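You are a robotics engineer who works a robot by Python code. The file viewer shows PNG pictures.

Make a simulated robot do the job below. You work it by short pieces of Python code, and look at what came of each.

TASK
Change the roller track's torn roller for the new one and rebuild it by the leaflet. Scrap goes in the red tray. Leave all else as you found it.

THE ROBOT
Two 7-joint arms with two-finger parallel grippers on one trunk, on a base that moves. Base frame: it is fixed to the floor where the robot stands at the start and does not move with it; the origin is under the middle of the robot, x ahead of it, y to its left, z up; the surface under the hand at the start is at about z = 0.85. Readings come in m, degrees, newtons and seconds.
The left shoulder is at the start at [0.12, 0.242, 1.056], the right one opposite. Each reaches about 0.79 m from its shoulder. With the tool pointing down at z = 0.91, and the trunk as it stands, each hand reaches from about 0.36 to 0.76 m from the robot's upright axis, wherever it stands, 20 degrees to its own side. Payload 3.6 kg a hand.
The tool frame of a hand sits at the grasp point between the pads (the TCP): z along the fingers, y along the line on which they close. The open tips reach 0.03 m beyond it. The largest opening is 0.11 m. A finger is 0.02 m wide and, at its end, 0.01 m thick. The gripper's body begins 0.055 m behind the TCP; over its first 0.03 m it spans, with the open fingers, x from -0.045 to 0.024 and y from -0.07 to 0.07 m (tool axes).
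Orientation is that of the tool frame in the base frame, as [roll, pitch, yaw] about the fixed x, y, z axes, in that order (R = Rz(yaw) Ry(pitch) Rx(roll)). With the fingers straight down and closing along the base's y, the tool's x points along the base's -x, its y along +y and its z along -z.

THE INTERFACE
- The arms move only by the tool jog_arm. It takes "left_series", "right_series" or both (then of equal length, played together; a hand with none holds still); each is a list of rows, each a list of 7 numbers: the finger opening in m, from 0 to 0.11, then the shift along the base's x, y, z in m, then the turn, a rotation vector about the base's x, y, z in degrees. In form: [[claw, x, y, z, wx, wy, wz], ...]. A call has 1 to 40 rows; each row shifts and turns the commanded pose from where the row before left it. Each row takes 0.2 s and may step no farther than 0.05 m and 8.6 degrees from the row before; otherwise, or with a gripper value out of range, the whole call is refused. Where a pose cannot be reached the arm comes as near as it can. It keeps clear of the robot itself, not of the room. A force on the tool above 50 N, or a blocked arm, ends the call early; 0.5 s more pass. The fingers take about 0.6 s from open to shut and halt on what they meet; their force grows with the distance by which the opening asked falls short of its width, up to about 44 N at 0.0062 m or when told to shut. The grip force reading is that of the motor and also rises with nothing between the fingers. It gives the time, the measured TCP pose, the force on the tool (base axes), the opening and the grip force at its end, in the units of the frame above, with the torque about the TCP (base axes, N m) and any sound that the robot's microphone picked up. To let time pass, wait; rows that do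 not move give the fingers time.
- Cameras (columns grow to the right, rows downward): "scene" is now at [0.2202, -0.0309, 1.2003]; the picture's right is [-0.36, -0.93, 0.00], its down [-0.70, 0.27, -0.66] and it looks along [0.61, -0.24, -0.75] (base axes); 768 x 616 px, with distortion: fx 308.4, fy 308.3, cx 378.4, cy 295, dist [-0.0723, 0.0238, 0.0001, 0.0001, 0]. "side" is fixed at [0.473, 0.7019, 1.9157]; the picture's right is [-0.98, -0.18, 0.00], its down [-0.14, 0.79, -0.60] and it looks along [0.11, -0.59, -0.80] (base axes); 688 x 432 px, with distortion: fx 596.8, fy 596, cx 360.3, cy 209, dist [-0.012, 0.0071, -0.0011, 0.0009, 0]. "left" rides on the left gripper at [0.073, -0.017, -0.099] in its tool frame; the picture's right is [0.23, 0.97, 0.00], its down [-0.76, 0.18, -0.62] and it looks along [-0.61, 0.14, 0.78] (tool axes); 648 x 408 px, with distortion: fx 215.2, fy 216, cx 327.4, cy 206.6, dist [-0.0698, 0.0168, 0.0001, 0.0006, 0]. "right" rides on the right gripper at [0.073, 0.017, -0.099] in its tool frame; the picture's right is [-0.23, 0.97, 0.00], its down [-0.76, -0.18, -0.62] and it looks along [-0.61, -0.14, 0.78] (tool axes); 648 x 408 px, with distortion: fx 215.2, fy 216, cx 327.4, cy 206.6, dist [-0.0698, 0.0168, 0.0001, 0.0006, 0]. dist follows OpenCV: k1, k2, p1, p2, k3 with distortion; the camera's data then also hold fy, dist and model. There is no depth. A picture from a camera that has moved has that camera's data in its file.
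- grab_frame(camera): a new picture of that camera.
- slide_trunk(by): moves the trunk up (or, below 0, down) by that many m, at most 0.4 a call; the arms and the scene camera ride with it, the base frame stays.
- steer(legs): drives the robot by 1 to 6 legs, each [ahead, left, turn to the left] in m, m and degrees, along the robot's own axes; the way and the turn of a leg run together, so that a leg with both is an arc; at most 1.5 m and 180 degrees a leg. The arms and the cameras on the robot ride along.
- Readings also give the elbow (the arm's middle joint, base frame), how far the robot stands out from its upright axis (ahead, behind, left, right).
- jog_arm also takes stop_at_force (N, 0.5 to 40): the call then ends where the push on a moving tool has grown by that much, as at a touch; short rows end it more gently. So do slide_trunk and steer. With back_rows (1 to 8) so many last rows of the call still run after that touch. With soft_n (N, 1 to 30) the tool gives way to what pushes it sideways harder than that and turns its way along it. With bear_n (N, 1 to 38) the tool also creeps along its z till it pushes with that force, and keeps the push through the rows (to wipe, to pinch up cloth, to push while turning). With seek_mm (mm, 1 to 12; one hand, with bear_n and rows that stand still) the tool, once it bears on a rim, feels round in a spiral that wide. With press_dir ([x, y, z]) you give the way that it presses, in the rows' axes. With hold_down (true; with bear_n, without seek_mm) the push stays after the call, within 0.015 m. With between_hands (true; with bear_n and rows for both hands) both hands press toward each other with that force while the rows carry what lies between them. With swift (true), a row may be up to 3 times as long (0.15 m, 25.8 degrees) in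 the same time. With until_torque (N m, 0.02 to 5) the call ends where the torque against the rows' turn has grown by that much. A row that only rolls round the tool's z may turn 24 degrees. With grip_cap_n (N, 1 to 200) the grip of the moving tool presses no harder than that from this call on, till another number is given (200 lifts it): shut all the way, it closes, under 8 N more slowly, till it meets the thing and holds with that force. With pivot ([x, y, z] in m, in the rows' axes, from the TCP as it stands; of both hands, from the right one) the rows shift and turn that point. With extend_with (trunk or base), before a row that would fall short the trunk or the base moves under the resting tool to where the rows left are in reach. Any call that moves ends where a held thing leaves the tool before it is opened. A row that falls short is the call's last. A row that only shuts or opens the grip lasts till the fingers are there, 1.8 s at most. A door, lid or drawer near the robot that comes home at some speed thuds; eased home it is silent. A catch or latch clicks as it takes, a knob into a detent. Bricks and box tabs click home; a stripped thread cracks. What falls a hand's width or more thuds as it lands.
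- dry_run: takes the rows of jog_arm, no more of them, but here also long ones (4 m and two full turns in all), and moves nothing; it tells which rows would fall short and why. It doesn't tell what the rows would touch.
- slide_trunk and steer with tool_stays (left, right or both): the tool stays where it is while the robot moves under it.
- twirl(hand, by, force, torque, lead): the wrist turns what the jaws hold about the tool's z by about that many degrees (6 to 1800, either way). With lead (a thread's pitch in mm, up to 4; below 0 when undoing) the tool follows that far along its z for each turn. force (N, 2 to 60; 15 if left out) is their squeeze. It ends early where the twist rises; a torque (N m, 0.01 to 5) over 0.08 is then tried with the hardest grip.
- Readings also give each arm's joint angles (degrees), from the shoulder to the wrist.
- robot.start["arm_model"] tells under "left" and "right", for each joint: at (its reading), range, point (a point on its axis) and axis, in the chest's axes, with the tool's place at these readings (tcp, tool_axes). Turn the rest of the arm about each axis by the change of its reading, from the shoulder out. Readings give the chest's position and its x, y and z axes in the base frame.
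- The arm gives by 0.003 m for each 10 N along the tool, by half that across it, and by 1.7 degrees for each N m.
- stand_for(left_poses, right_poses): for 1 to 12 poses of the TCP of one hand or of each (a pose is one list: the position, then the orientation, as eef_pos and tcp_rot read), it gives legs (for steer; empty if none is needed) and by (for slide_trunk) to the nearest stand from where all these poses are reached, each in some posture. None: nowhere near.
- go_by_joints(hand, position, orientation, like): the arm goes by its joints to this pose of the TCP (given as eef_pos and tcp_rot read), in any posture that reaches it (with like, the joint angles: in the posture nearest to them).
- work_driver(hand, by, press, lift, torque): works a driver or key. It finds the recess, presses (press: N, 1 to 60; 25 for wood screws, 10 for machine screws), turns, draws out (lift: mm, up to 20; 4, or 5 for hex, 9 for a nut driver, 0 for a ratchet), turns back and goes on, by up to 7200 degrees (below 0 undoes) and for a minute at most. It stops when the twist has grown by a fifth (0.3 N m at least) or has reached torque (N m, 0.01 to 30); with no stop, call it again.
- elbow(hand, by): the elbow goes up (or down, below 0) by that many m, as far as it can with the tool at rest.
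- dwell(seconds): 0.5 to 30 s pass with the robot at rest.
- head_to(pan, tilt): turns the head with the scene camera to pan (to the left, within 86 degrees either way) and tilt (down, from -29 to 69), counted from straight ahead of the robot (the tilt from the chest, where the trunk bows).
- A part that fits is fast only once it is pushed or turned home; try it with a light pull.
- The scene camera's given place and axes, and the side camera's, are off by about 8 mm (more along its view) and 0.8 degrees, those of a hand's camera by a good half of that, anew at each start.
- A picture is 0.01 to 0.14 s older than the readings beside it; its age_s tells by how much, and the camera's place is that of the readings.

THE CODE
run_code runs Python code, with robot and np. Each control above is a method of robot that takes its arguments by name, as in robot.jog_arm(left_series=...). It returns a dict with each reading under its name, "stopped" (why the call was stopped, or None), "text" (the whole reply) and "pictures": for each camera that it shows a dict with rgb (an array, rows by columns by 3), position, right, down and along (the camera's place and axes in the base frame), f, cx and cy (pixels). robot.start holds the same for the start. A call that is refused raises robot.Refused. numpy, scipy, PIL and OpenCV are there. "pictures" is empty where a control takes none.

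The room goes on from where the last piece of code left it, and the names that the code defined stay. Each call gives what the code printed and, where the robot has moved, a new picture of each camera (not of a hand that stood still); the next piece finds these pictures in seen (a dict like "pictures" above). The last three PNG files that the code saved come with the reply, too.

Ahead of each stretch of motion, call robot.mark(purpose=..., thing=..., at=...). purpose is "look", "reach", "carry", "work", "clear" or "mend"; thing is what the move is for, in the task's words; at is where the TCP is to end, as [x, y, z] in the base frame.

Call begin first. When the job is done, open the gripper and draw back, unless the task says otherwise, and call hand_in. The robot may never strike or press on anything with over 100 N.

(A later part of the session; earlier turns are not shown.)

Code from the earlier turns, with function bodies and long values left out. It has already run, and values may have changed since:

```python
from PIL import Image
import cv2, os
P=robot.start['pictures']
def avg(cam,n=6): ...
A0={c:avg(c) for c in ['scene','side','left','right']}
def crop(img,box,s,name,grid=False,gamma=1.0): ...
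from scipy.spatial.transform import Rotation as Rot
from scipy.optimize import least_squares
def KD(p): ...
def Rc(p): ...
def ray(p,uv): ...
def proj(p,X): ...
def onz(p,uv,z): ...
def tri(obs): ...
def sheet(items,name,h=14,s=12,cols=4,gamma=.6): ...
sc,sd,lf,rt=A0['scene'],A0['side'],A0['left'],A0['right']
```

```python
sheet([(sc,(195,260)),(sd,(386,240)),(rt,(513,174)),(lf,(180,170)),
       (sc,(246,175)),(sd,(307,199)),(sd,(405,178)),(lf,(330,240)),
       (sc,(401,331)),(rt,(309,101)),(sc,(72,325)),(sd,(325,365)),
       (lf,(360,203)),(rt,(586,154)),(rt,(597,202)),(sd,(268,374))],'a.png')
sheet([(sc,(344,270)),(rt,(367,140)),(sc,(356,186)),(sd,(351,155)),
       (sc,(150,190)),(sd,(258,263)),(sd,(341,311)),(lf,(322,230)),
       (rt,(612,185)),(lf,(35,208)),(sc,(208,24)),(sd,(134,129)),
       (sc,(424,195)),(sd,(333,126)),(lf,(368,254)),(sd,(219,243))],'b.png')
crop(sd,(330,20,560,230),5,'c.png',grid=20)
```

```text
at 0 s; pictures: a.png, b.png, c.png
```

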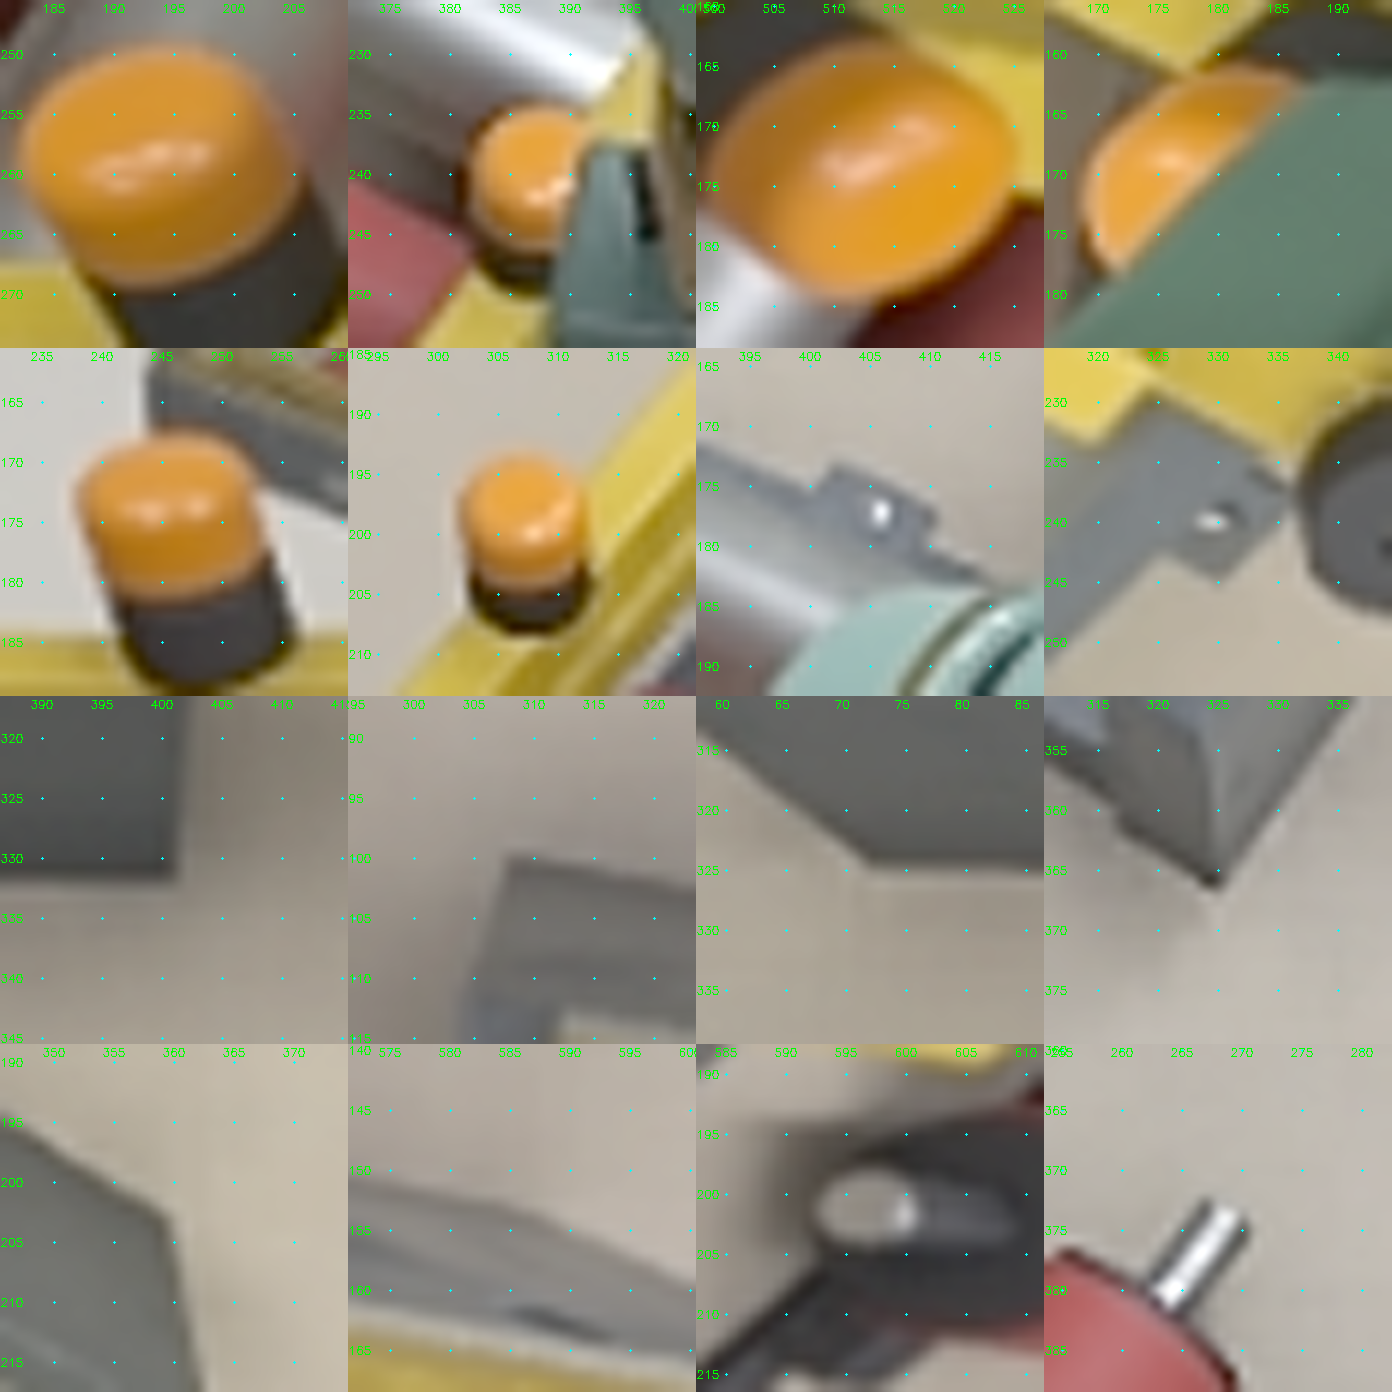

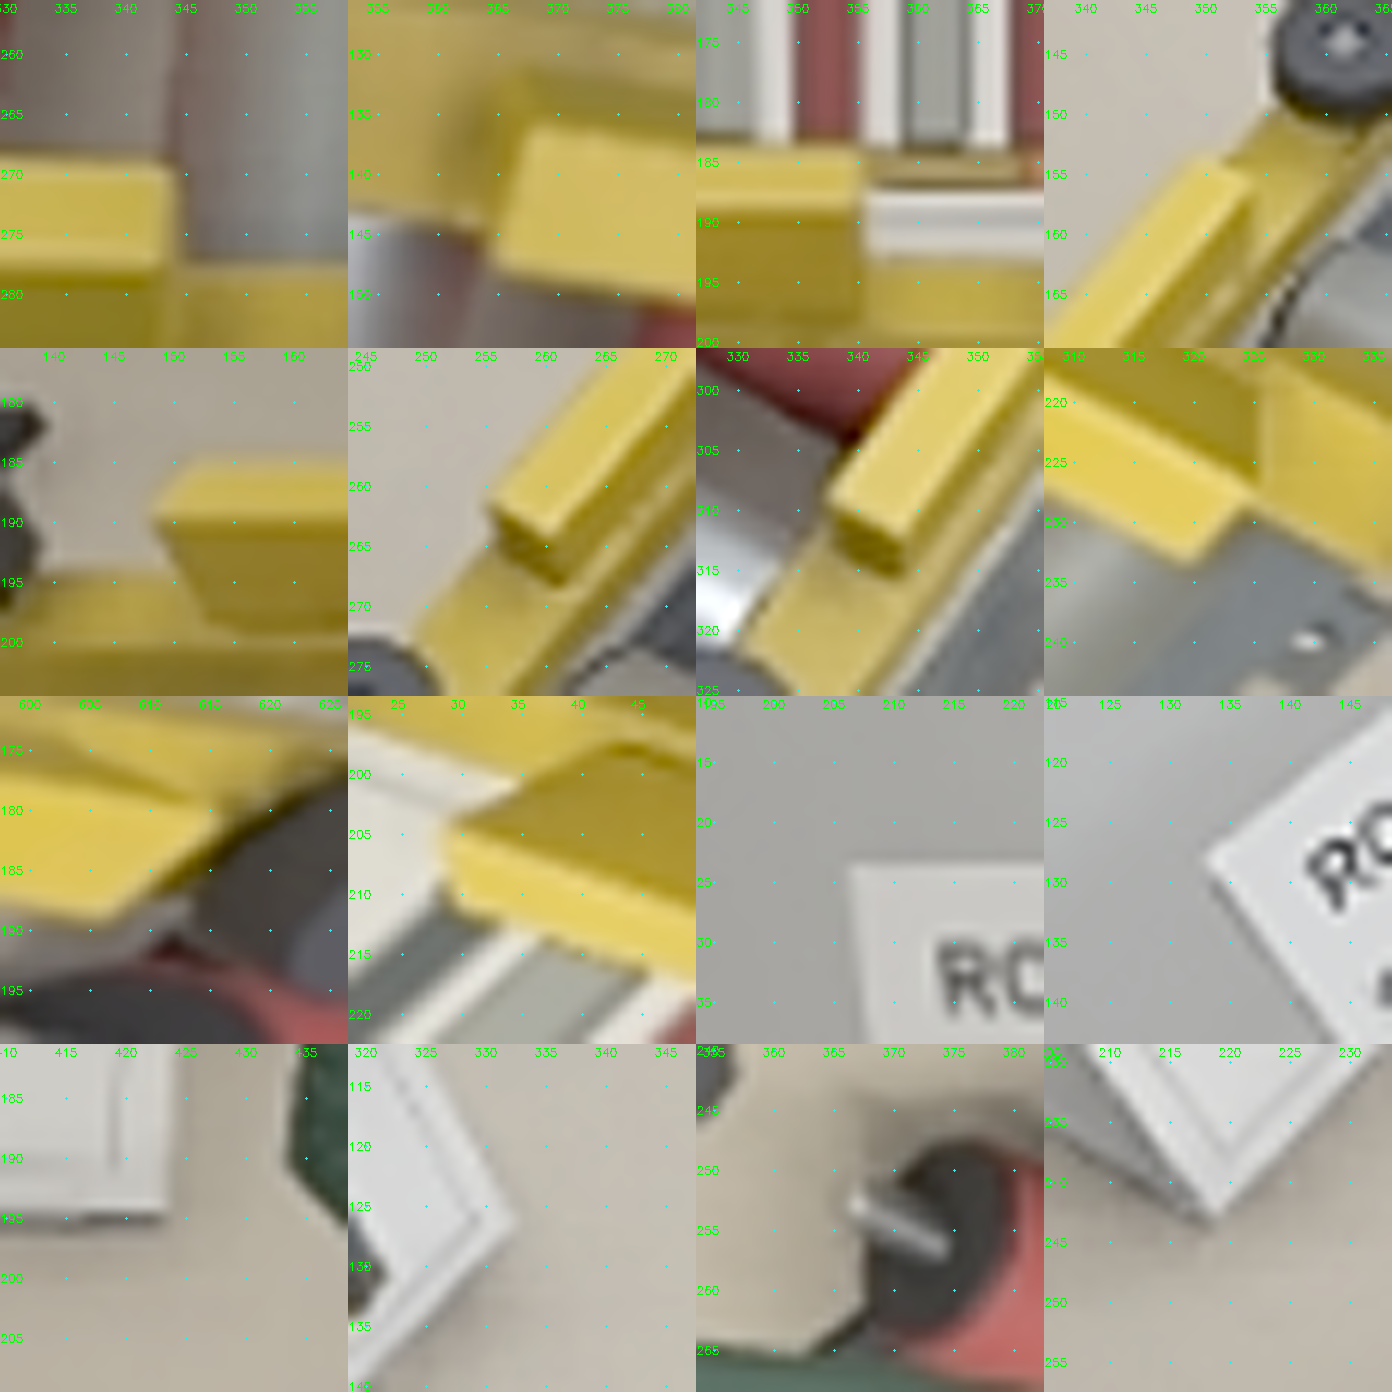

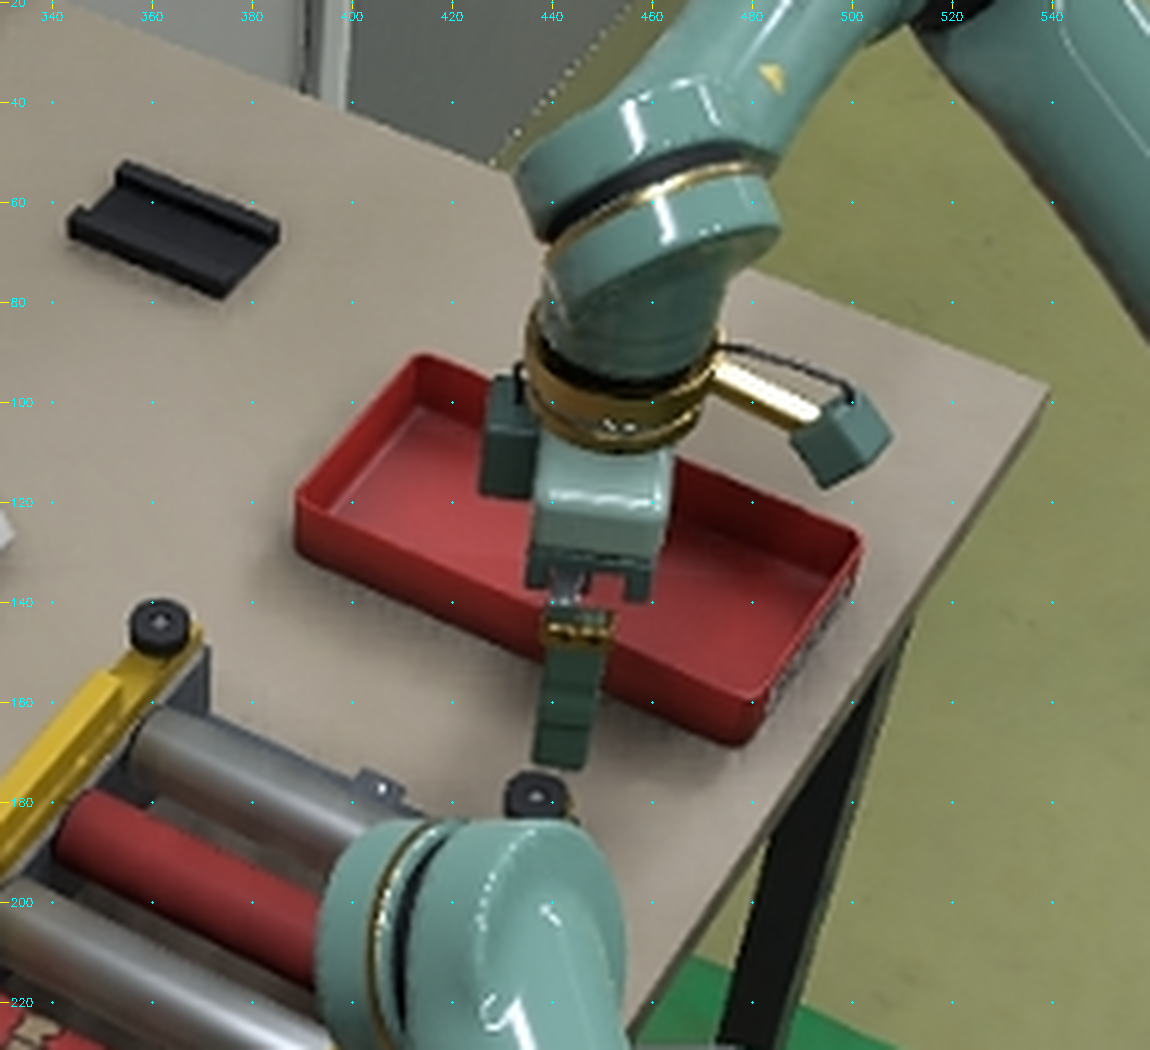

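```python
S0=robot.start
def RT(r,h): return Rot.from_euler('xyz',r[h+'_tcp_rot'],degrees=True).as_matrix(), np.array(r[h+'_eef_pos'])
def tipc(r,h,side):
    R,t=RT(r,h); w=r[h+'_width']/2
    return np.array([t+R@np.array([x,side*(w+y),0.03]) for x,y in [(-.01,0),(.01,0),(.01,.01),(-.01,.01)]])
def sheet(items,name,h=14,s=12,cols=4,gamma=.6):
    tiles=[]
    for it in items:
        p,(u,v)=it[:2]
        img=cv2.copyMakeBorder(p['rgb'],200,200,200,200,cv2.BORDER_CONSTANT)
        u=int(round(u));v=int(round(v))
        u=int(np.clip(u,-100,p['rgb'].shape[1]+100));v=int(np.clip(v,-100,p['rgb'].shape[0]+100))
        sub=img[v-h+200:v+h+201,u-h+200:u+h+201]
        sub=(255*(sub/255.)**gamma).astype(np.uint8)
        t=cv2.resize(sub,None,fx=s,fy=s,interpolation=cv2.INTER_CUBIC).copy()
        g=5 if s>=8 else 10
        for a in range(u-h,u+h+1):
            for b in range(v-h,v+h+1):
                if a%g==0 and b%g==0: cv2.circle(t,(int((a-u+h+.5)*s),int((b-v+h+.5)*s)),1,(0,255,255),-1)
        for a in range(u-h,u+h+1):
            if a%g==0: cv2.putText(t,str(a),(int((a-u+h+.5)*s)-12,12),0,.38,(0,255,0),1)
        for b in range(v-h,v+h+1):
            if b%g==0: cv2.putText(t,str(b),(0,int((b-v+h+.5)*s)+4),0,.38,(0,255,0),1)
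        if len(it)>2:
            for q in np.atleast_2d(it[2]):
                cv2.drawMarker(t,(int((q[0]-u+h+.5)*s),int((q[1]-v+h+.5)*s)),(255,0,255),0,9,1)
        tiles.append(t)
    while len(tiles)%cols: tiles.append(np.zeros_like(tiles[0]))
    Image.fromarray(np.vstack([np.hstack(tiles[i:i+cols]) for i in range(0,len(tiles),cols)])).save(name)
items=[]
for p,h,s in [(sc,'right',1),(sc,'right',-1),(sc,'left',-1),(sd,'right',1),(sd,'left',1),(rt,'right',1),(rt,'right',-1),(lf,'left',1),(lf,'left',-1)]:
    q=proj(p,tipc(S0,h,s)); items.append((p,q.mean(0),q)); print(h,s,q.round(1).tolist())
sheet(items,'a.png',h=22,s=10,cols=3)
```

```text
right 1 [[331.3, 213.1], [337.5, 225.3], [326.3, 228.0], [320.6, 215.5]]
right -1 [[438.2, 190.2], [448.4, 200.3], [457.4, 198.4], [446.9, 188.4]]
left -1 [[90.9, 267.5], [85.4, 283.2], [98.9, 280.0], [103.7, 264.5]]
right 1 [[440.1, 165.6], [450.4, 167.0], [449.9, 170.8], [439.6, 169.5]]
left 1 [[405.9, 313.4], [417.9, 315.3], [417.2, 320.7], [405.1, 318.8]]
right 1 [[408.6, 171.8], [408.4, 144.5], [424.5, 141.2], [423.5, 168.9]]
right -1 [[258.9, 201.3], [247.0, 179.0], [234.3, 181.9], [246.9, 203.7]]
left 1 [[396.2, 200.1], [408.0, 177.8], [420.7, 180.7], [408.2, 202.5]]
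left -1 [[247.6, 170.9], [247.9, 143.8], [232.0, 140.6], [233.0, 168.1]]
at 0 s; pictures: a.png
```

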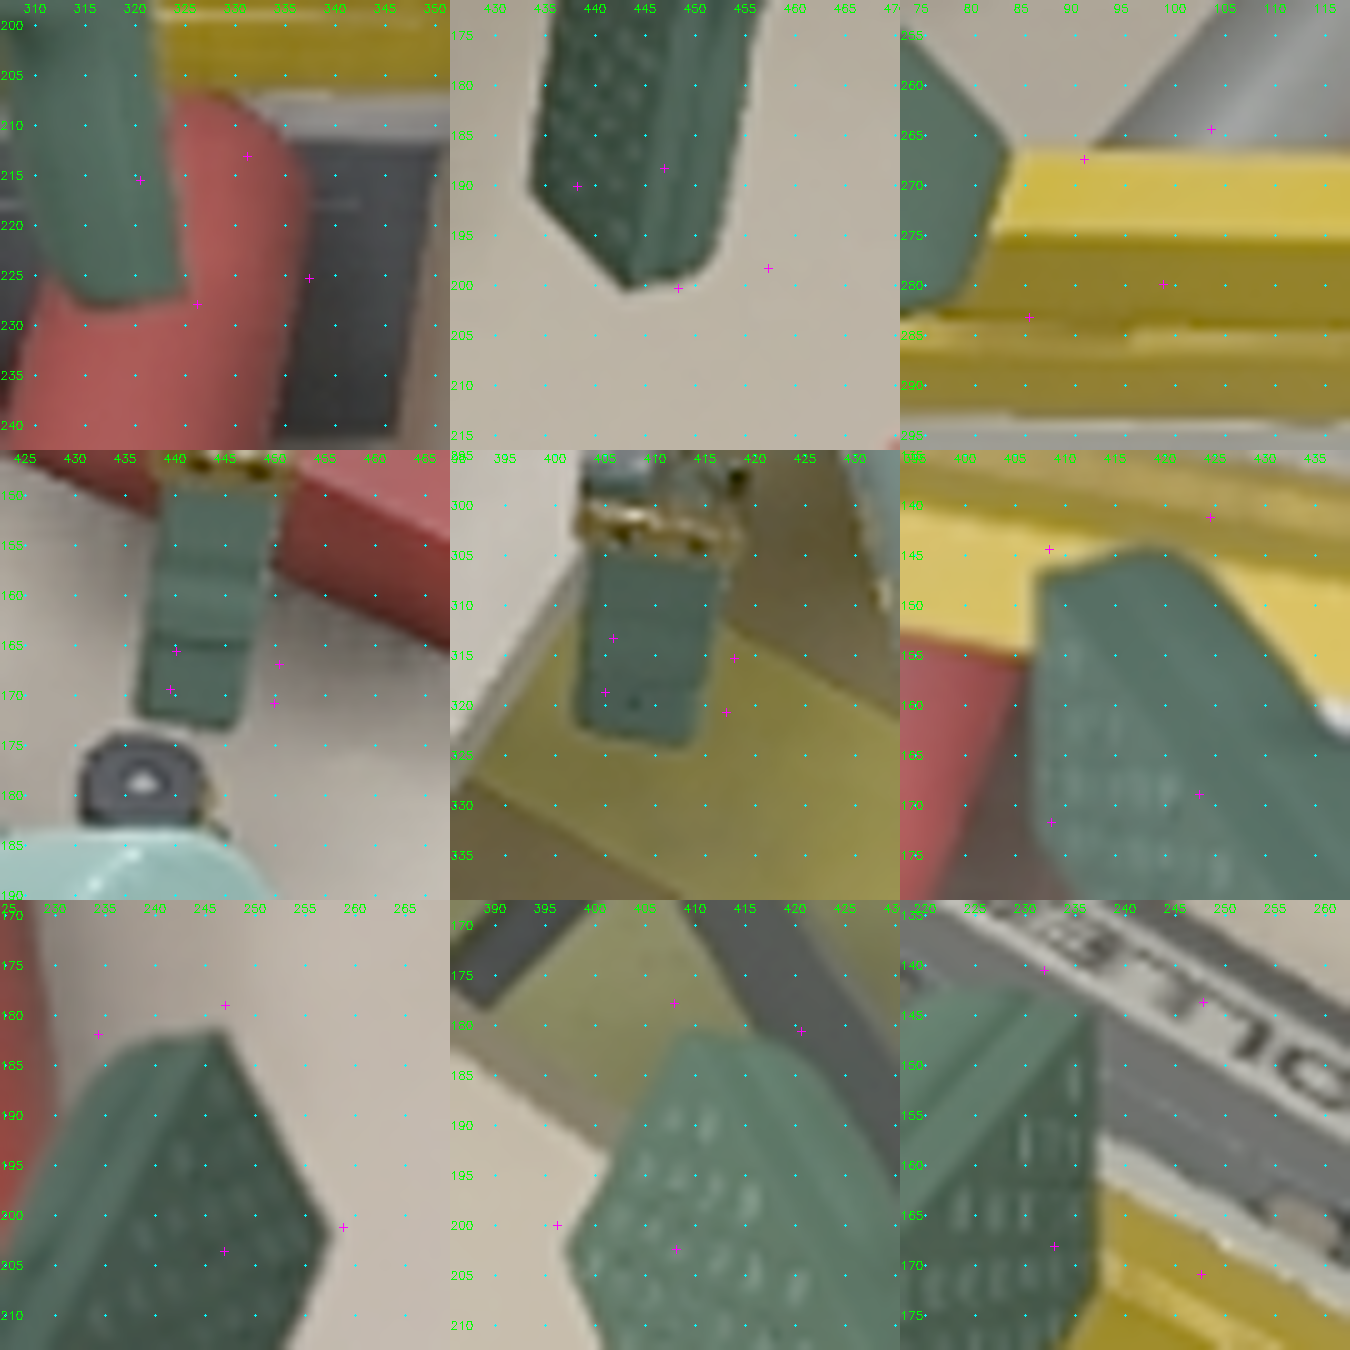

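```python
for k in A0: A0[k]['cam']=k
CAL={k:np.zeros(6) for k in ['scene','side','left','right']}
def cor(p,c=None):
    c=CAL[p['cam']] if c is None else c
    R=Rc(p); q=dict(p)
    q['position']=np.array(p['position'])+R.T@c[:3]
    R2=Rot.from_rotvec(c[3:]).as_matrix()@R
    q['right'],q['down'],q['along']=R2
    return q
OBS={
'NL':[(sc,(39.0,271.5)),(sd,(327.8,328.7)),(rt,(635.5,187.8)),(lf,(346.9,241.2))],
'FL':[(sc,(127.0,189.0)),(sd,(244.2,278.8))],
'NR':[(sc,(379.5,275.3)),(sd,(436.7,178.6)),(rt,(328.5,135.2))],
'FR':[(sc,(381.4,188.0)),(sd,(361.5,143.7)),(rt,(309.5,251.6))],
'tabR':[(sc,(405,274.6)),(rt,(295,166.8)),(sd,(405.6,177.2))],
'tabL':[(sd,(277.6,342)),(lf,(330,240))],
'baseNR':[(sc,(401.3,332.0)),(rt,(307.7,99.7))],
'baseNL':[(sc,(72.3,324.7)),(sd,(325.0,366.7)),(lf,(359.8,203)),(rt,(586,153.2))],
'axleNew':[(rt,(596.7,201.2)),(sd,(268.8,373.4)),(lf,(367.3,252.5))],
'ribN_R_in':[(sc,(344.8,269.4)),(rt,(364.5,147.8))],
'ribN_R_out':[(sc,(344.3,277.8)),(rt,(367.3,135.6))],
'ribF_R_out':[(sc,(355.8,183.8)),(sd,(349.7,153.2)),(lf,(29,211))],
'ribF_R_in':[(sc,(355.6,188.8)),(sd,(354.2,155.6)),(lf,(28.5,204.3))],
'ribF_L_out':[(sc,(152,185.2)),(sd,(255.3,261.5))],
'ribF_L_in':[(sc,(148,189.9)),(sd,(260.2,264.3))],
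'ribN_L_in':[(sd,(337.6,309.0)),(lf,(319.5,233.8)),(rt,(606,189.6))],
'ribN_L_out':[(sd,(343.2,312.0)),(lf,(325.3,227.8)),(rt,(616.5,180.5))],
'leafTL':[(sc,(206.2,23.4)),(sd,(133,128))],
'leafBR':[(sc,(423.3,194.5)),(sd,(332.7,126.2))],
}
# finger observations: (pic, readings, hand, side, xsign, outer, uv)
FOBS=[(sc,S0,'right',1,1,0,(325.3,227.0)),(sc,S0,'right',-1,-1,0,(433.3,190.5)),(sc,S0,'right',-1,1,0,(443.2,200.7)),
(sc,S0,'left',-1,1,0,(66.7,285.2)),
(sd,S0,'right',1,-1,1,(435.8,172.2)),(sd,S0,'right',1,1,1,(445.8,173.8)),(sd,S0,'left',1,-1,1,(401.7,322.5)),(sd,S0,'left',1,1,1,(413.3,324.6)),
(rt,S0,'right',1,1,0,(407.2,146.5)),(rt,S0,'right',1,-1,0,(407.2,173)),(rt,S0,'right',-1,1,0,(246.7,181.5)),(rt,S0,'right',-1,-1,0,(257.8,202)),
(lf,S0,'left',1,1,0,(408.5,180.5)),(lf,S0,'left',1,-1,0,(396.8,202.5)),(lf,S0,'left',-1,1,0,(237.3,144)),(lf,S0,'left',-1,-1,0,(237.5,171.5))]
PTS={}
def BA(verbose=True,extra=None):
    names=list(OBS); cams=list(CAL)
    x0=np.r_[np.concatenate([CAL[c] for c in cams]),0.0095,0.03,0,np.concatenate([PTS[n] if n in PTS else tri([(cor(p),uv) for p,uv in OBS[n]])[0] for n in names])]
    def res(x,det=False):
        C={c:x[6*i:6*i+6] for i,c in enumerate(cams)}; hw,tz,dy=x[24:27]
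        X=dict(zip(names,x[27:].reshape(-1,3)))
        r=[];D=[];cache={}
        def cc(p):
            if id(p) not in cache: cache[id(p)]=cor(p,C[p['cam']])
            return cache[id(p)]
        for n in names:
            for p,uv in OBS[n]:
                e=proj(cc(p),X[n])[0]-uv; r+=list(e/0.5); D.append((n,p['cam'],e.round(1)))
        for p,rd,h,s,xs,o,uv in FOBS:
            R,t=RT(rd,h); Q=t+R@np.array([xs*hw,s*(rd[h+'_width']/2+dy+o*.009),tz])
            e=proj(cc(p),Q)[0]-uv; r+=list(e/0.8); D.append((h+str(s),p['cam'],e.round(1)))
        for c in cams:
            k=1 if c in('scene','side') else .6
            r+=list(C[c][:3]/(k*np.array([.005,.005,.009])))+list(C[c][3:]/(k*np.radians(.55)))
        r+=[(hw-.01)/.001,(tz-.03)/.001,dy/.0005]
        for n in ['NL','FL','FR']:
            if n in X: r.append((X[n][2]-X['NR'][2])/.0003)
        r.append((X['baseNL'][2]-X['baseNR'][2])/.0003)
        if extra: r+=list(extra(X))
        return (np.array(r),D,C,X) if det else np.array(r)
    s=least_squares(res,x0,loss='soft_l1',f_scale=2,x_scale=.001)
    r,D,C,X=res(s.x,True); CAL.update(C); PTS.update(X)
    if verbose:
        print('cost',s.cost,'finger',s.x[24:27])
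        for c in cams: print(c,C[c][:3]*1000,np.degrees(C[c][3:]))
        print([d for d in D if abs(d[2]).max()>.9])
    return s
s=BA()
for n in PTS: print(n,PTS[n])
for a,b in [('NL','NR'),('FL','FR'),('NL','FL'),('NR','FR')]:
    d=PTS[b]-PTS[a]; print(a,b,np.linalg.norm(d),np.degrees(np.arctan2(d[1],d[0])))
```

```text
cost 13.95037100643734 finger [0.0096 0.0298 0.0007]
scene [ 7.2614 -3.995   8.5525] [ 0.1203 -0.0808  0.2141]
side [ 2.5364 -1.7663  1.4945] [-0.2495 -0.2313 -0.0433]
left [ 4.0421 -1.2802  7.3476] [-0.287   0.3743 -0.0363]
right [ 0.1302 -1.0035 -2.5502] [ 0.1519 -0.1641 -0.1586]
[('right1', 'scene', array([ 1. , -0.3]))]
NL [0.6075 0.2482 0.9483]
FL [0.7826 0.1768 0.9482]
NR [ 0.4529 -0.1316  0.9482]
FR [ 0.6276 -0.2029  0.9482]
tabR [ 0.5238 -0.2026  0.8568]
tabL [0.7097 0.2486 0.8533]
baseNR [ 0.4326 -0.1557  0.8498]
baseNL [0.6103 0.2792 0.8498]
axleNew [0.7047 0.3207 0.875 ]
ribN_R_in [ 0.4741 -0.097   0.9503]
ribN_R_out [ 0.4613 -0.0925  0.9506]
ribF_R_out [ 0.648  -0.1681  0.9516]
ribF_R_in [ 0.6373 -0.1642  0.9498]
ribF_L_out [0.7727 0.137  0.9506]
ribF_L_in [0.7614 0.1418 0.9499]
ribN_L_in [0.5988 0.2081 0.9513]
ribN_L_out [0.5865 0.213  0.9513]
leafTL [ 1.0297 -0.0096  1.1159]
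leafBR [ 0.724  -0.3354  0.8555]
NL NR 0.41003412195061006 -112.15337684080227
FL FR 0.41007235987278795 -112.20717208889604
NL FL 0.18909881383299051 -22.19494633615353
NR FR 0.1887138184582796 -22.206585788799497
at 0 s; pictures: none, as the robot has not moved
```

```python
def setT():
    global C0,YAW,EA,EB,RTK
    C0=np.mean([PTS[n] for n in['NL','FL','NR','FR']],0); C0[2]=0
    d=PTS['NL']-PTS['NR']+PTS['FL']-PTS['FR']; YAW=np.degrees(np.arctan2(d[1],d[0]))-90
    RTK=Rot.from_euler('z',YAW,degrees=True).as_matrix(); EA,EB=RTK[:,0],RTK[:,1]
setT()
def W(a,b=None,z=None):
    v=np.array(a,float) if b is None else np.array([a,b,z],float)
    return C0+v@RTK.T
def T(X): return (np.array(X)-C0)@RTK
print(C0,YAW)
for n in PTS: print(n,T(PTS[n]))
def ortho(p,z,ar,br,res,name=None,g=.05,gamma=.8):
    p=cor(p)
    a=np.arange(ar[1],ar[0],-res); b=np.arange(br[1],br[0],-res)
    B,A=np.meshgrid(b,a)
    X=W(np.c_[A.ravel(),B.ravel(),np.full(A.size,z)])
    uv=proj(p,X); Y=(X-p['position'])@Rc(p).T
    bad=(Y[:,2]<=0)|(np.hypot(Y[:,0],Y[:,1])>2.3*Y[:,2]); uv[bad]=-100
    im=cv2.remap(p['rgb'],uv[:,0].reshape(A.shape).astype('f4'),uv[:,1].reshape(A.shape).astype('f4'),cv2.INTER_CUBIC)
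    im=(255*(im/255.)**gamma).astype(np.uint8).copy()
    for av in np.arange(np.ceil(ar[0]/g)*g,ar[1],g):
        y=int(round((ar[1]-av)/res)); cv2.putText(im,'%.3f'%av if g<.02 else '%.2f'%av,(0,y+4),0,.38,(0,255,0),1)
        for bv in np.arange(np.ceil(br[0]/g)*g,br[1],g):
            cv2.circle(im,(int(round((br[1]-bv)/res)),y),1,(0,255,255),-1)
    for bv in np.arange(np.ceil(br[0]/g)*g,br[1],g):
        cv2.putText(im,'%.3f'%bv if g<.02 else '%.2f'%bv,(int((br[1]-bv)/res)-16,12),0,.38,(0,255,0),1)
    if name: Image.fromarray(im).save(name)
    return im
ortho(sd,.85,(-.35,.6),(-.8,.8),.001,'a.png');ortho(sc,.85,(-.35,.6),(-.8,.8),.001,'b.png');
print(T([0,0,0]))
```

```text
[0.6177 0.0226 0.    ] -22.180275718969185
NL [-0.0945  0.2051  0.9483]
FL [0.0945 0.205  0.9482]
NR [-0.0944 -0.205   0.9482]
FR [ 0.0944 -0.2051  0.9482]
tabR [-0.0019 -0.244   0.8568]
tabL [-0.0001  0.244   0.8533]
baseNR [-0.104  -0.235   0.8498]
baseNL [-0.1037  0.2348  0.8498]
axleNew [-0.032   0.3088  0.875 ]
ribN_R_in [-0.0878 -0.165   0.9503]
ribN_R_out [-0.1014 -0.1656  0.9506]
ribF_R_out [ 0.1001 -0.1651  0.9516]
ribF_R_in [ 0.0887 -0.1656  0.9498]
ribF_L_out [0.1003 0.1644 0.9506]
ribF_L_in [0.0881 0.1647 0.9499]
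ribN_L_in [-0.0876  0.1646  0.9513]
ribN_L_out [-0.1008  0.1645  0.9513]
leafTL [0.3937 0.1257 1.1159]
leafBR [ 0.2336 -0.2915  0.8555]
[-0.5634 -0.2541  0.    ]
at 0 s; pictures: a.png, b.png
```

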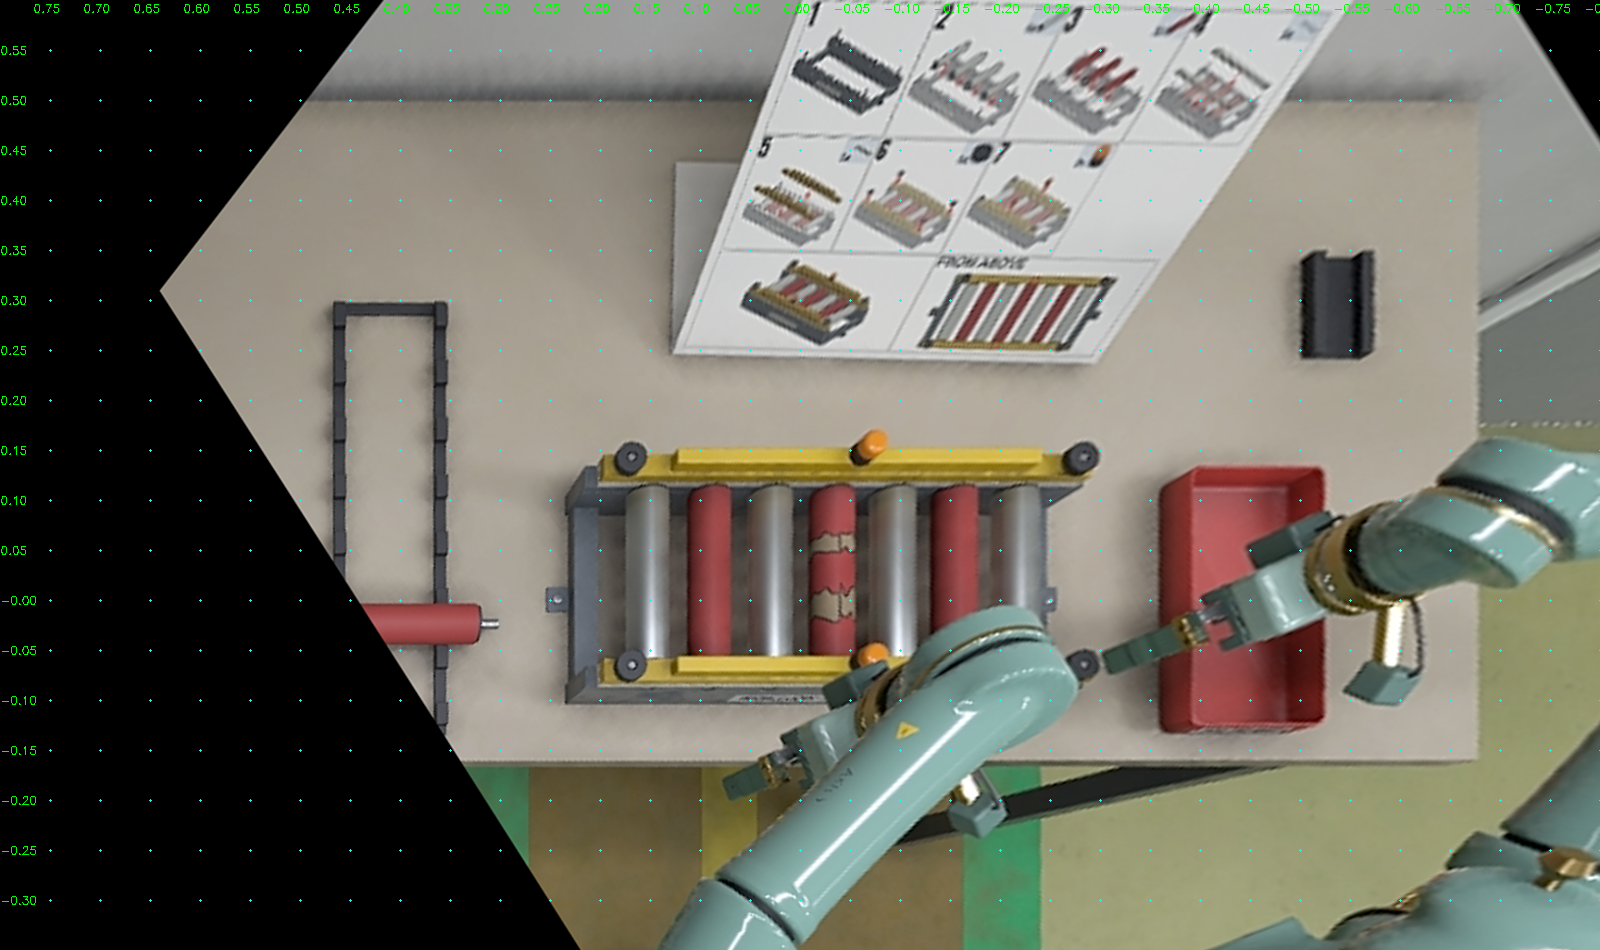

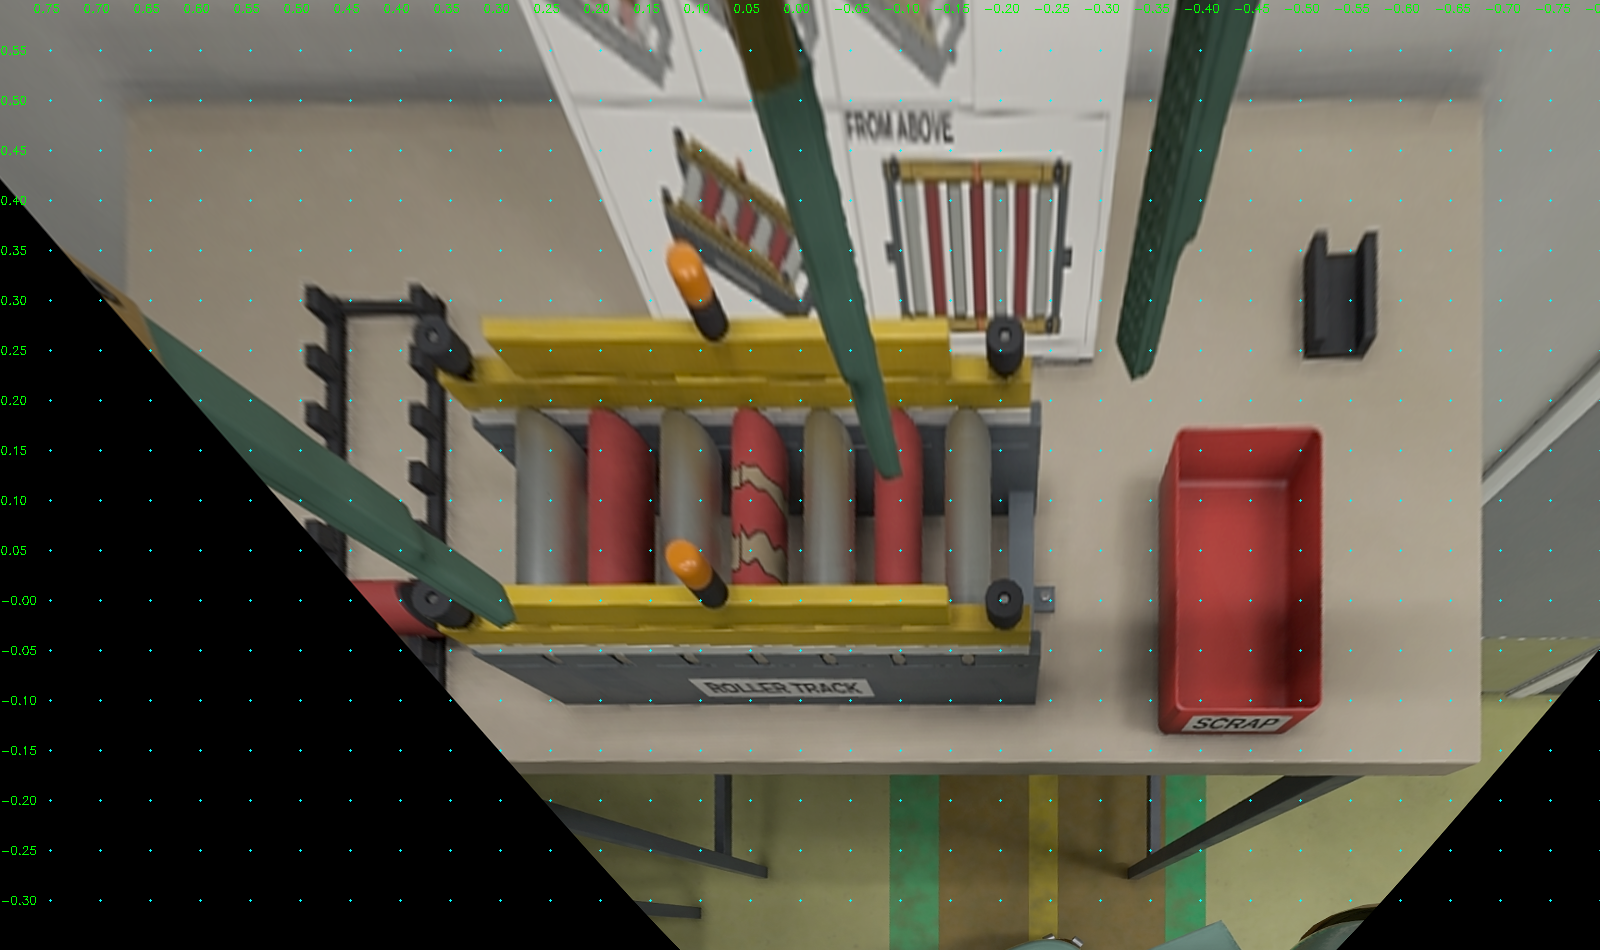

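```python
def plane(p,O,U,V,ur,vr,res,name=None,g=.01,gamma=.7,lab=True):
    # O,U,V in track frame; picture right = U, up = V
    p=cor(p)
    u=np.arange(ur[0],ur[1],res); v=np.arange(vr[1],vr[0],-res)
    UU,VV=np.meshgrid(u,v)
    X=W(np.array(O)+UU.reshape(-1,1)*np.array(U)+VV.reshape(-1,1)*np.array(V))
    uv=proj(p,X); Y=(X-p['position'])@Rc(p).T
    bad=(Y[:,2]<=0)|(np.hypot(Y[:,0],Y[:,1])>2.3*Y[:,2]); uv[bad]=-100
    im=cv2.remap(p['rgb'],uv[:,0].reshape(UU.shape).astype('f4'),uv[:,1].reshape(UU.shape).astype('f4'),cv2.INTER_CUBIC)
    im=(255*(im/255.)**gamma).astype(np.uint8).copy()
    if lab:
        for vv in np.arange(np.ceil(vr[0]/g)*g,vr[1],g):
            y=int(round((vr[1]-vv)/res)); cv2.putText(im,'%d'%round(vv*1000),(0,y+4),0,.38,(0,255,0),1)
            for uu in np.arange(np.ceil(ur[0]/g)*g,ur[1],g):
                cv2.circle(im,(int(round((uu-ur[0])/res)),y),1,(0,255,255),-1)
        for uu in np.arange(np.ceil(ur[0]/g)*g,ur[1],g):
            cv2.putText(im,'%d'%round(uu*1000),(int((uu-ur[0])/res)-12,12),0,.38,(0,255,0),1)
    if name: Image.fromarray(im).save(name)
    return im
i1=plane(sc,(-.104,0,0),(0,-1,0),(0,0,1),(-.02,.26),(.89,.98),.0002)
i2=plane(sc,(.085,0,0),(0,-1,0),(0,0,1),(-.02,.26),(.89,.99),.0002)
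Image.fromarray(np.vstack([i2,i1])).save('a.png')
i1=plane(sc,(-.104,0,0),(0,-1,0),(0,0,1),(-.26,.02),(.89,.98),.0002)
i2=plane(sc,(.085,0,0),(0,-1,0),(0,0,1),(-.26,.02),(.89,.99),.0002)
Image.fromarray(np.vstack([i2,i1])).save('b.png')
sd=avg('side',16); sd['cam']='side'
src=np.float32([[133,128],[274,16.5],[332.7,126.2],[219,243]]); dst=np.float32([[0,0],[1500,0],[1500,1070],[0,1070]])
H=cv2.getPerspectiveTransform(src,dst)
Image.fromarray(cv2.warpPerspective(sd['rgb'],H,(1500,1070),flags=cv2.INTER_LANCZOS4)).save('c.png')
```

```text
at 0 s; pictures: a.png, b.png, c.png
```

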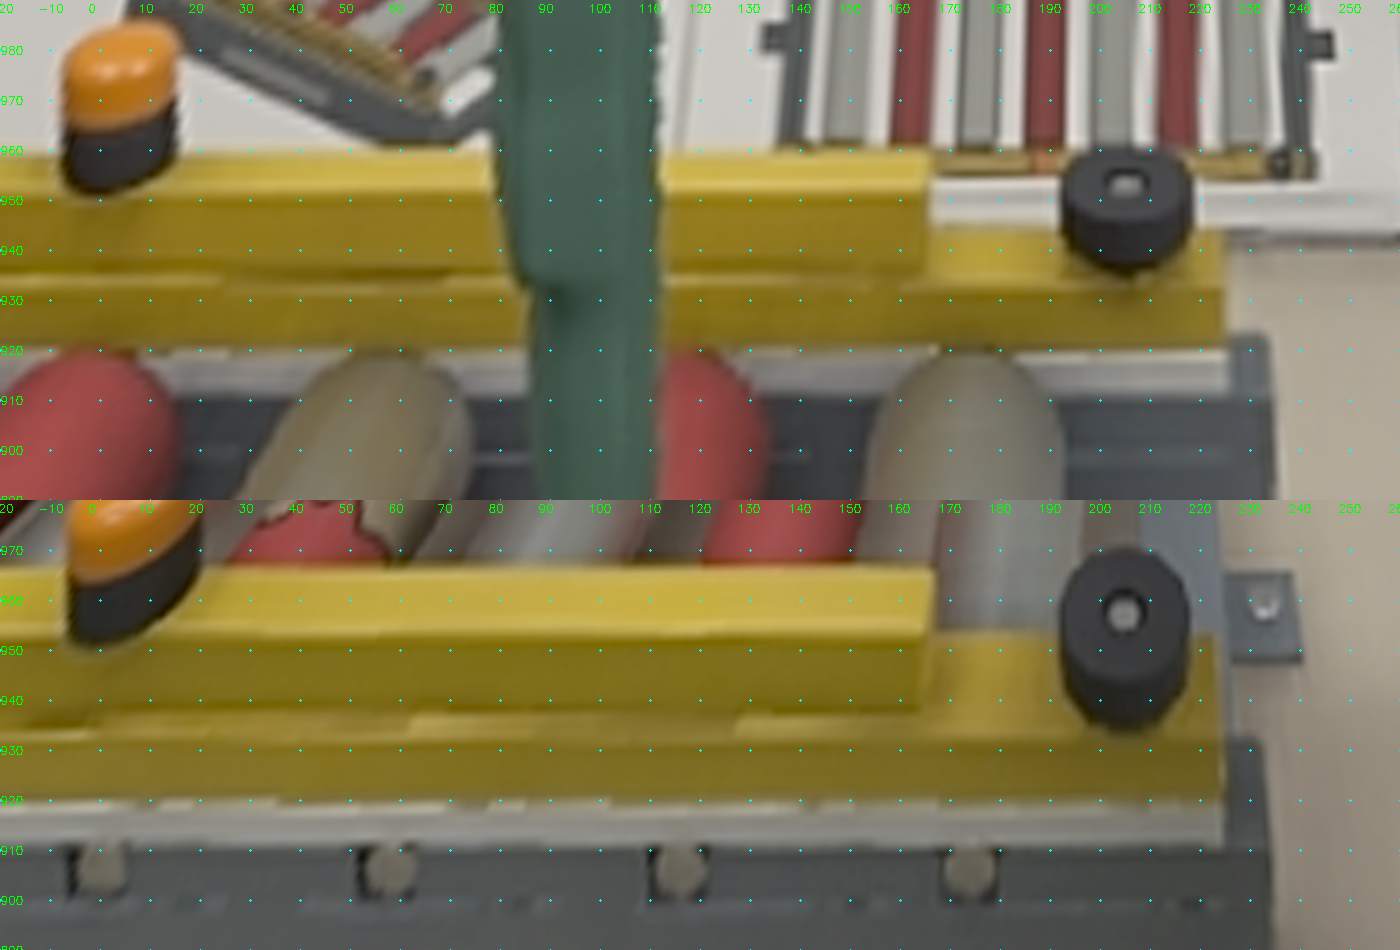

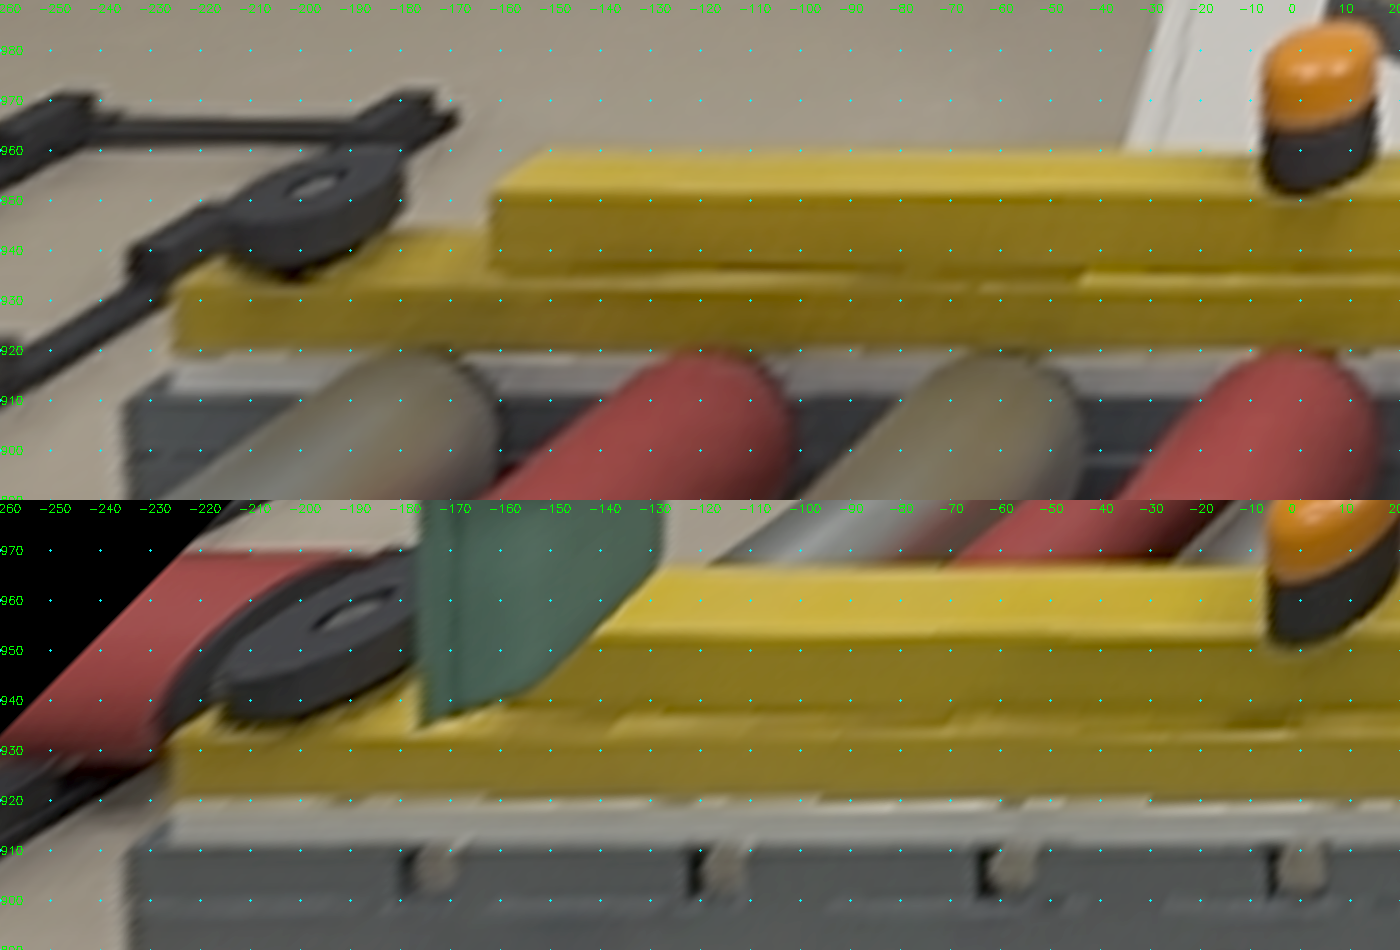

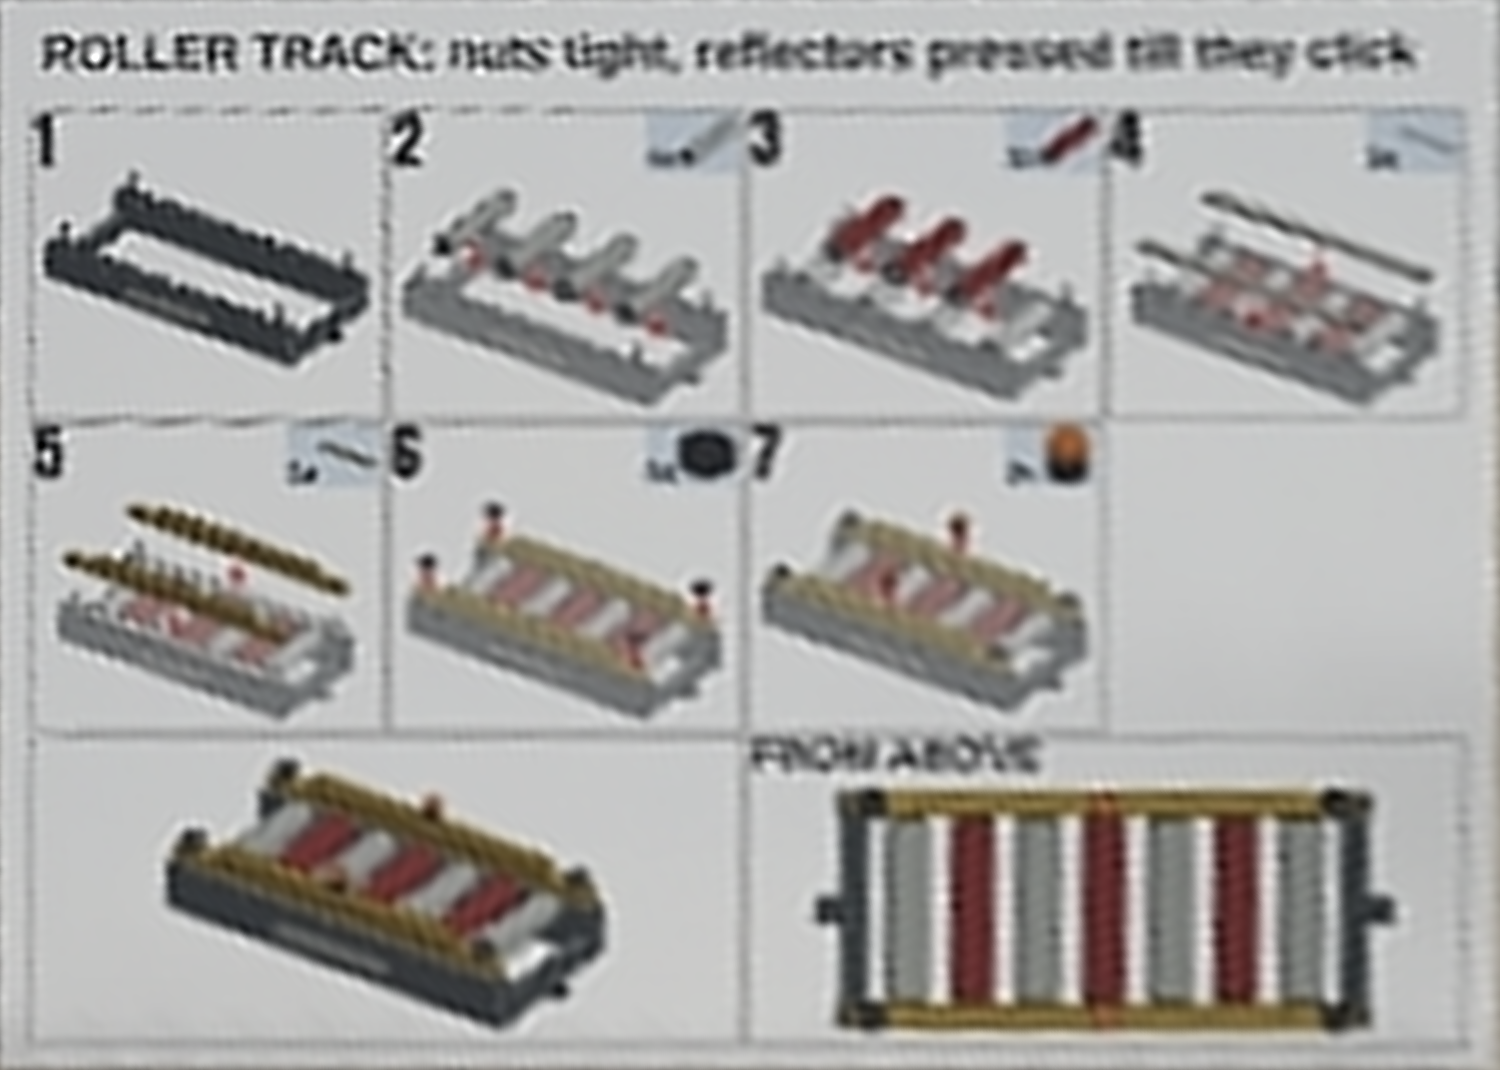

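```python
AM=S0['arm_model']
def FK(h,q,full=False):
    m=AM[h]; R=np.eye(3); t=np.zeros(3); pts=[];axs=[]
    for i in range(7):
        p=np.array(m['point'][i]); ax=np.array(m['axis'][i]); ax=ax/np.linalg.norm(ax)
        pts.append(R@p+t); axs.append(R@ax)
        Ri=Rot.from_rotvec(ax*np.radians(q[i]-m['at'][i])).as_matrix()
        t=R@(p-Ri@p)+t; R=R@Ri
    Rt=R@np.array(m['tool_axes']).T; P=R@np.array(m['tcp'])+t
    return (Rt,P,np.array(pts),np.array(axs)) if full else (Rt,P)
Rch=np.array(S0['chest axes']).T; pch=np.array(S0['chest position'])
for h in['left','right']:
    R,P=FK(h,S0[h+'_joint angles']); print(Rch@P+pch,(Rch@R).round(2).tolist())
def Rdown(psi):
    # psi: turn about vertical from the default (camera toward the robot), in the track frame
    return Rot.from_euler('z',YAW+psi,degrees=True).as_matrix()@np.diag([-1.,1,-1])
def pose(a,b,z,psi): return list(W(a,b,z))+list(Rot.from_matrix(Rdown(psi)).as_euler('xyz',degrees=True))
Lp=[pose(-.0945,.205,.965,-90),pose(.0945,.205,.965,-90),pose(.19,.21,.882,-90),pose(-.135,.15,.895,-90),pose(-.032,.41,.89,-90),pose(0,0,.92,0)]
Rp=[pose(-.0945,-.205,.965,90),pose(.0945,-.205,.965,90),pose(.19,-.21,.882,90),pose(-.135,-.15,.895,90),pose(0,-.43,.89,0),pose(0,0,.92,0)]
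r=robot.stand_for(left_poses=Lp,right_poses=Rp); print(r)
crop(sd,(440,0,688,432),3,'a.png',grid=20)
crop(sc,(250,380,768,616),2,'b.png',grid=40,gamma=.7)
```

```text
[0.4692 0.1873 1.057 ] [[-1.0, -0.0, -0.0], [-0.0, 1.0, -0.0], [0.0, -0.0, -1.0]]
[ 0.4466 -0.133   1.0699] [[-1.0, -0.0, -0.0], [-0.0, 1.0, -0.0], [0.0, -0.0, -1.0]]
{'stopped': None, 'text': 'legs: None\nby: None', 'legs': None, 'by': None, 'pictures': {}}
at 0 s; pictures: scene, side, a.png, b.png
```

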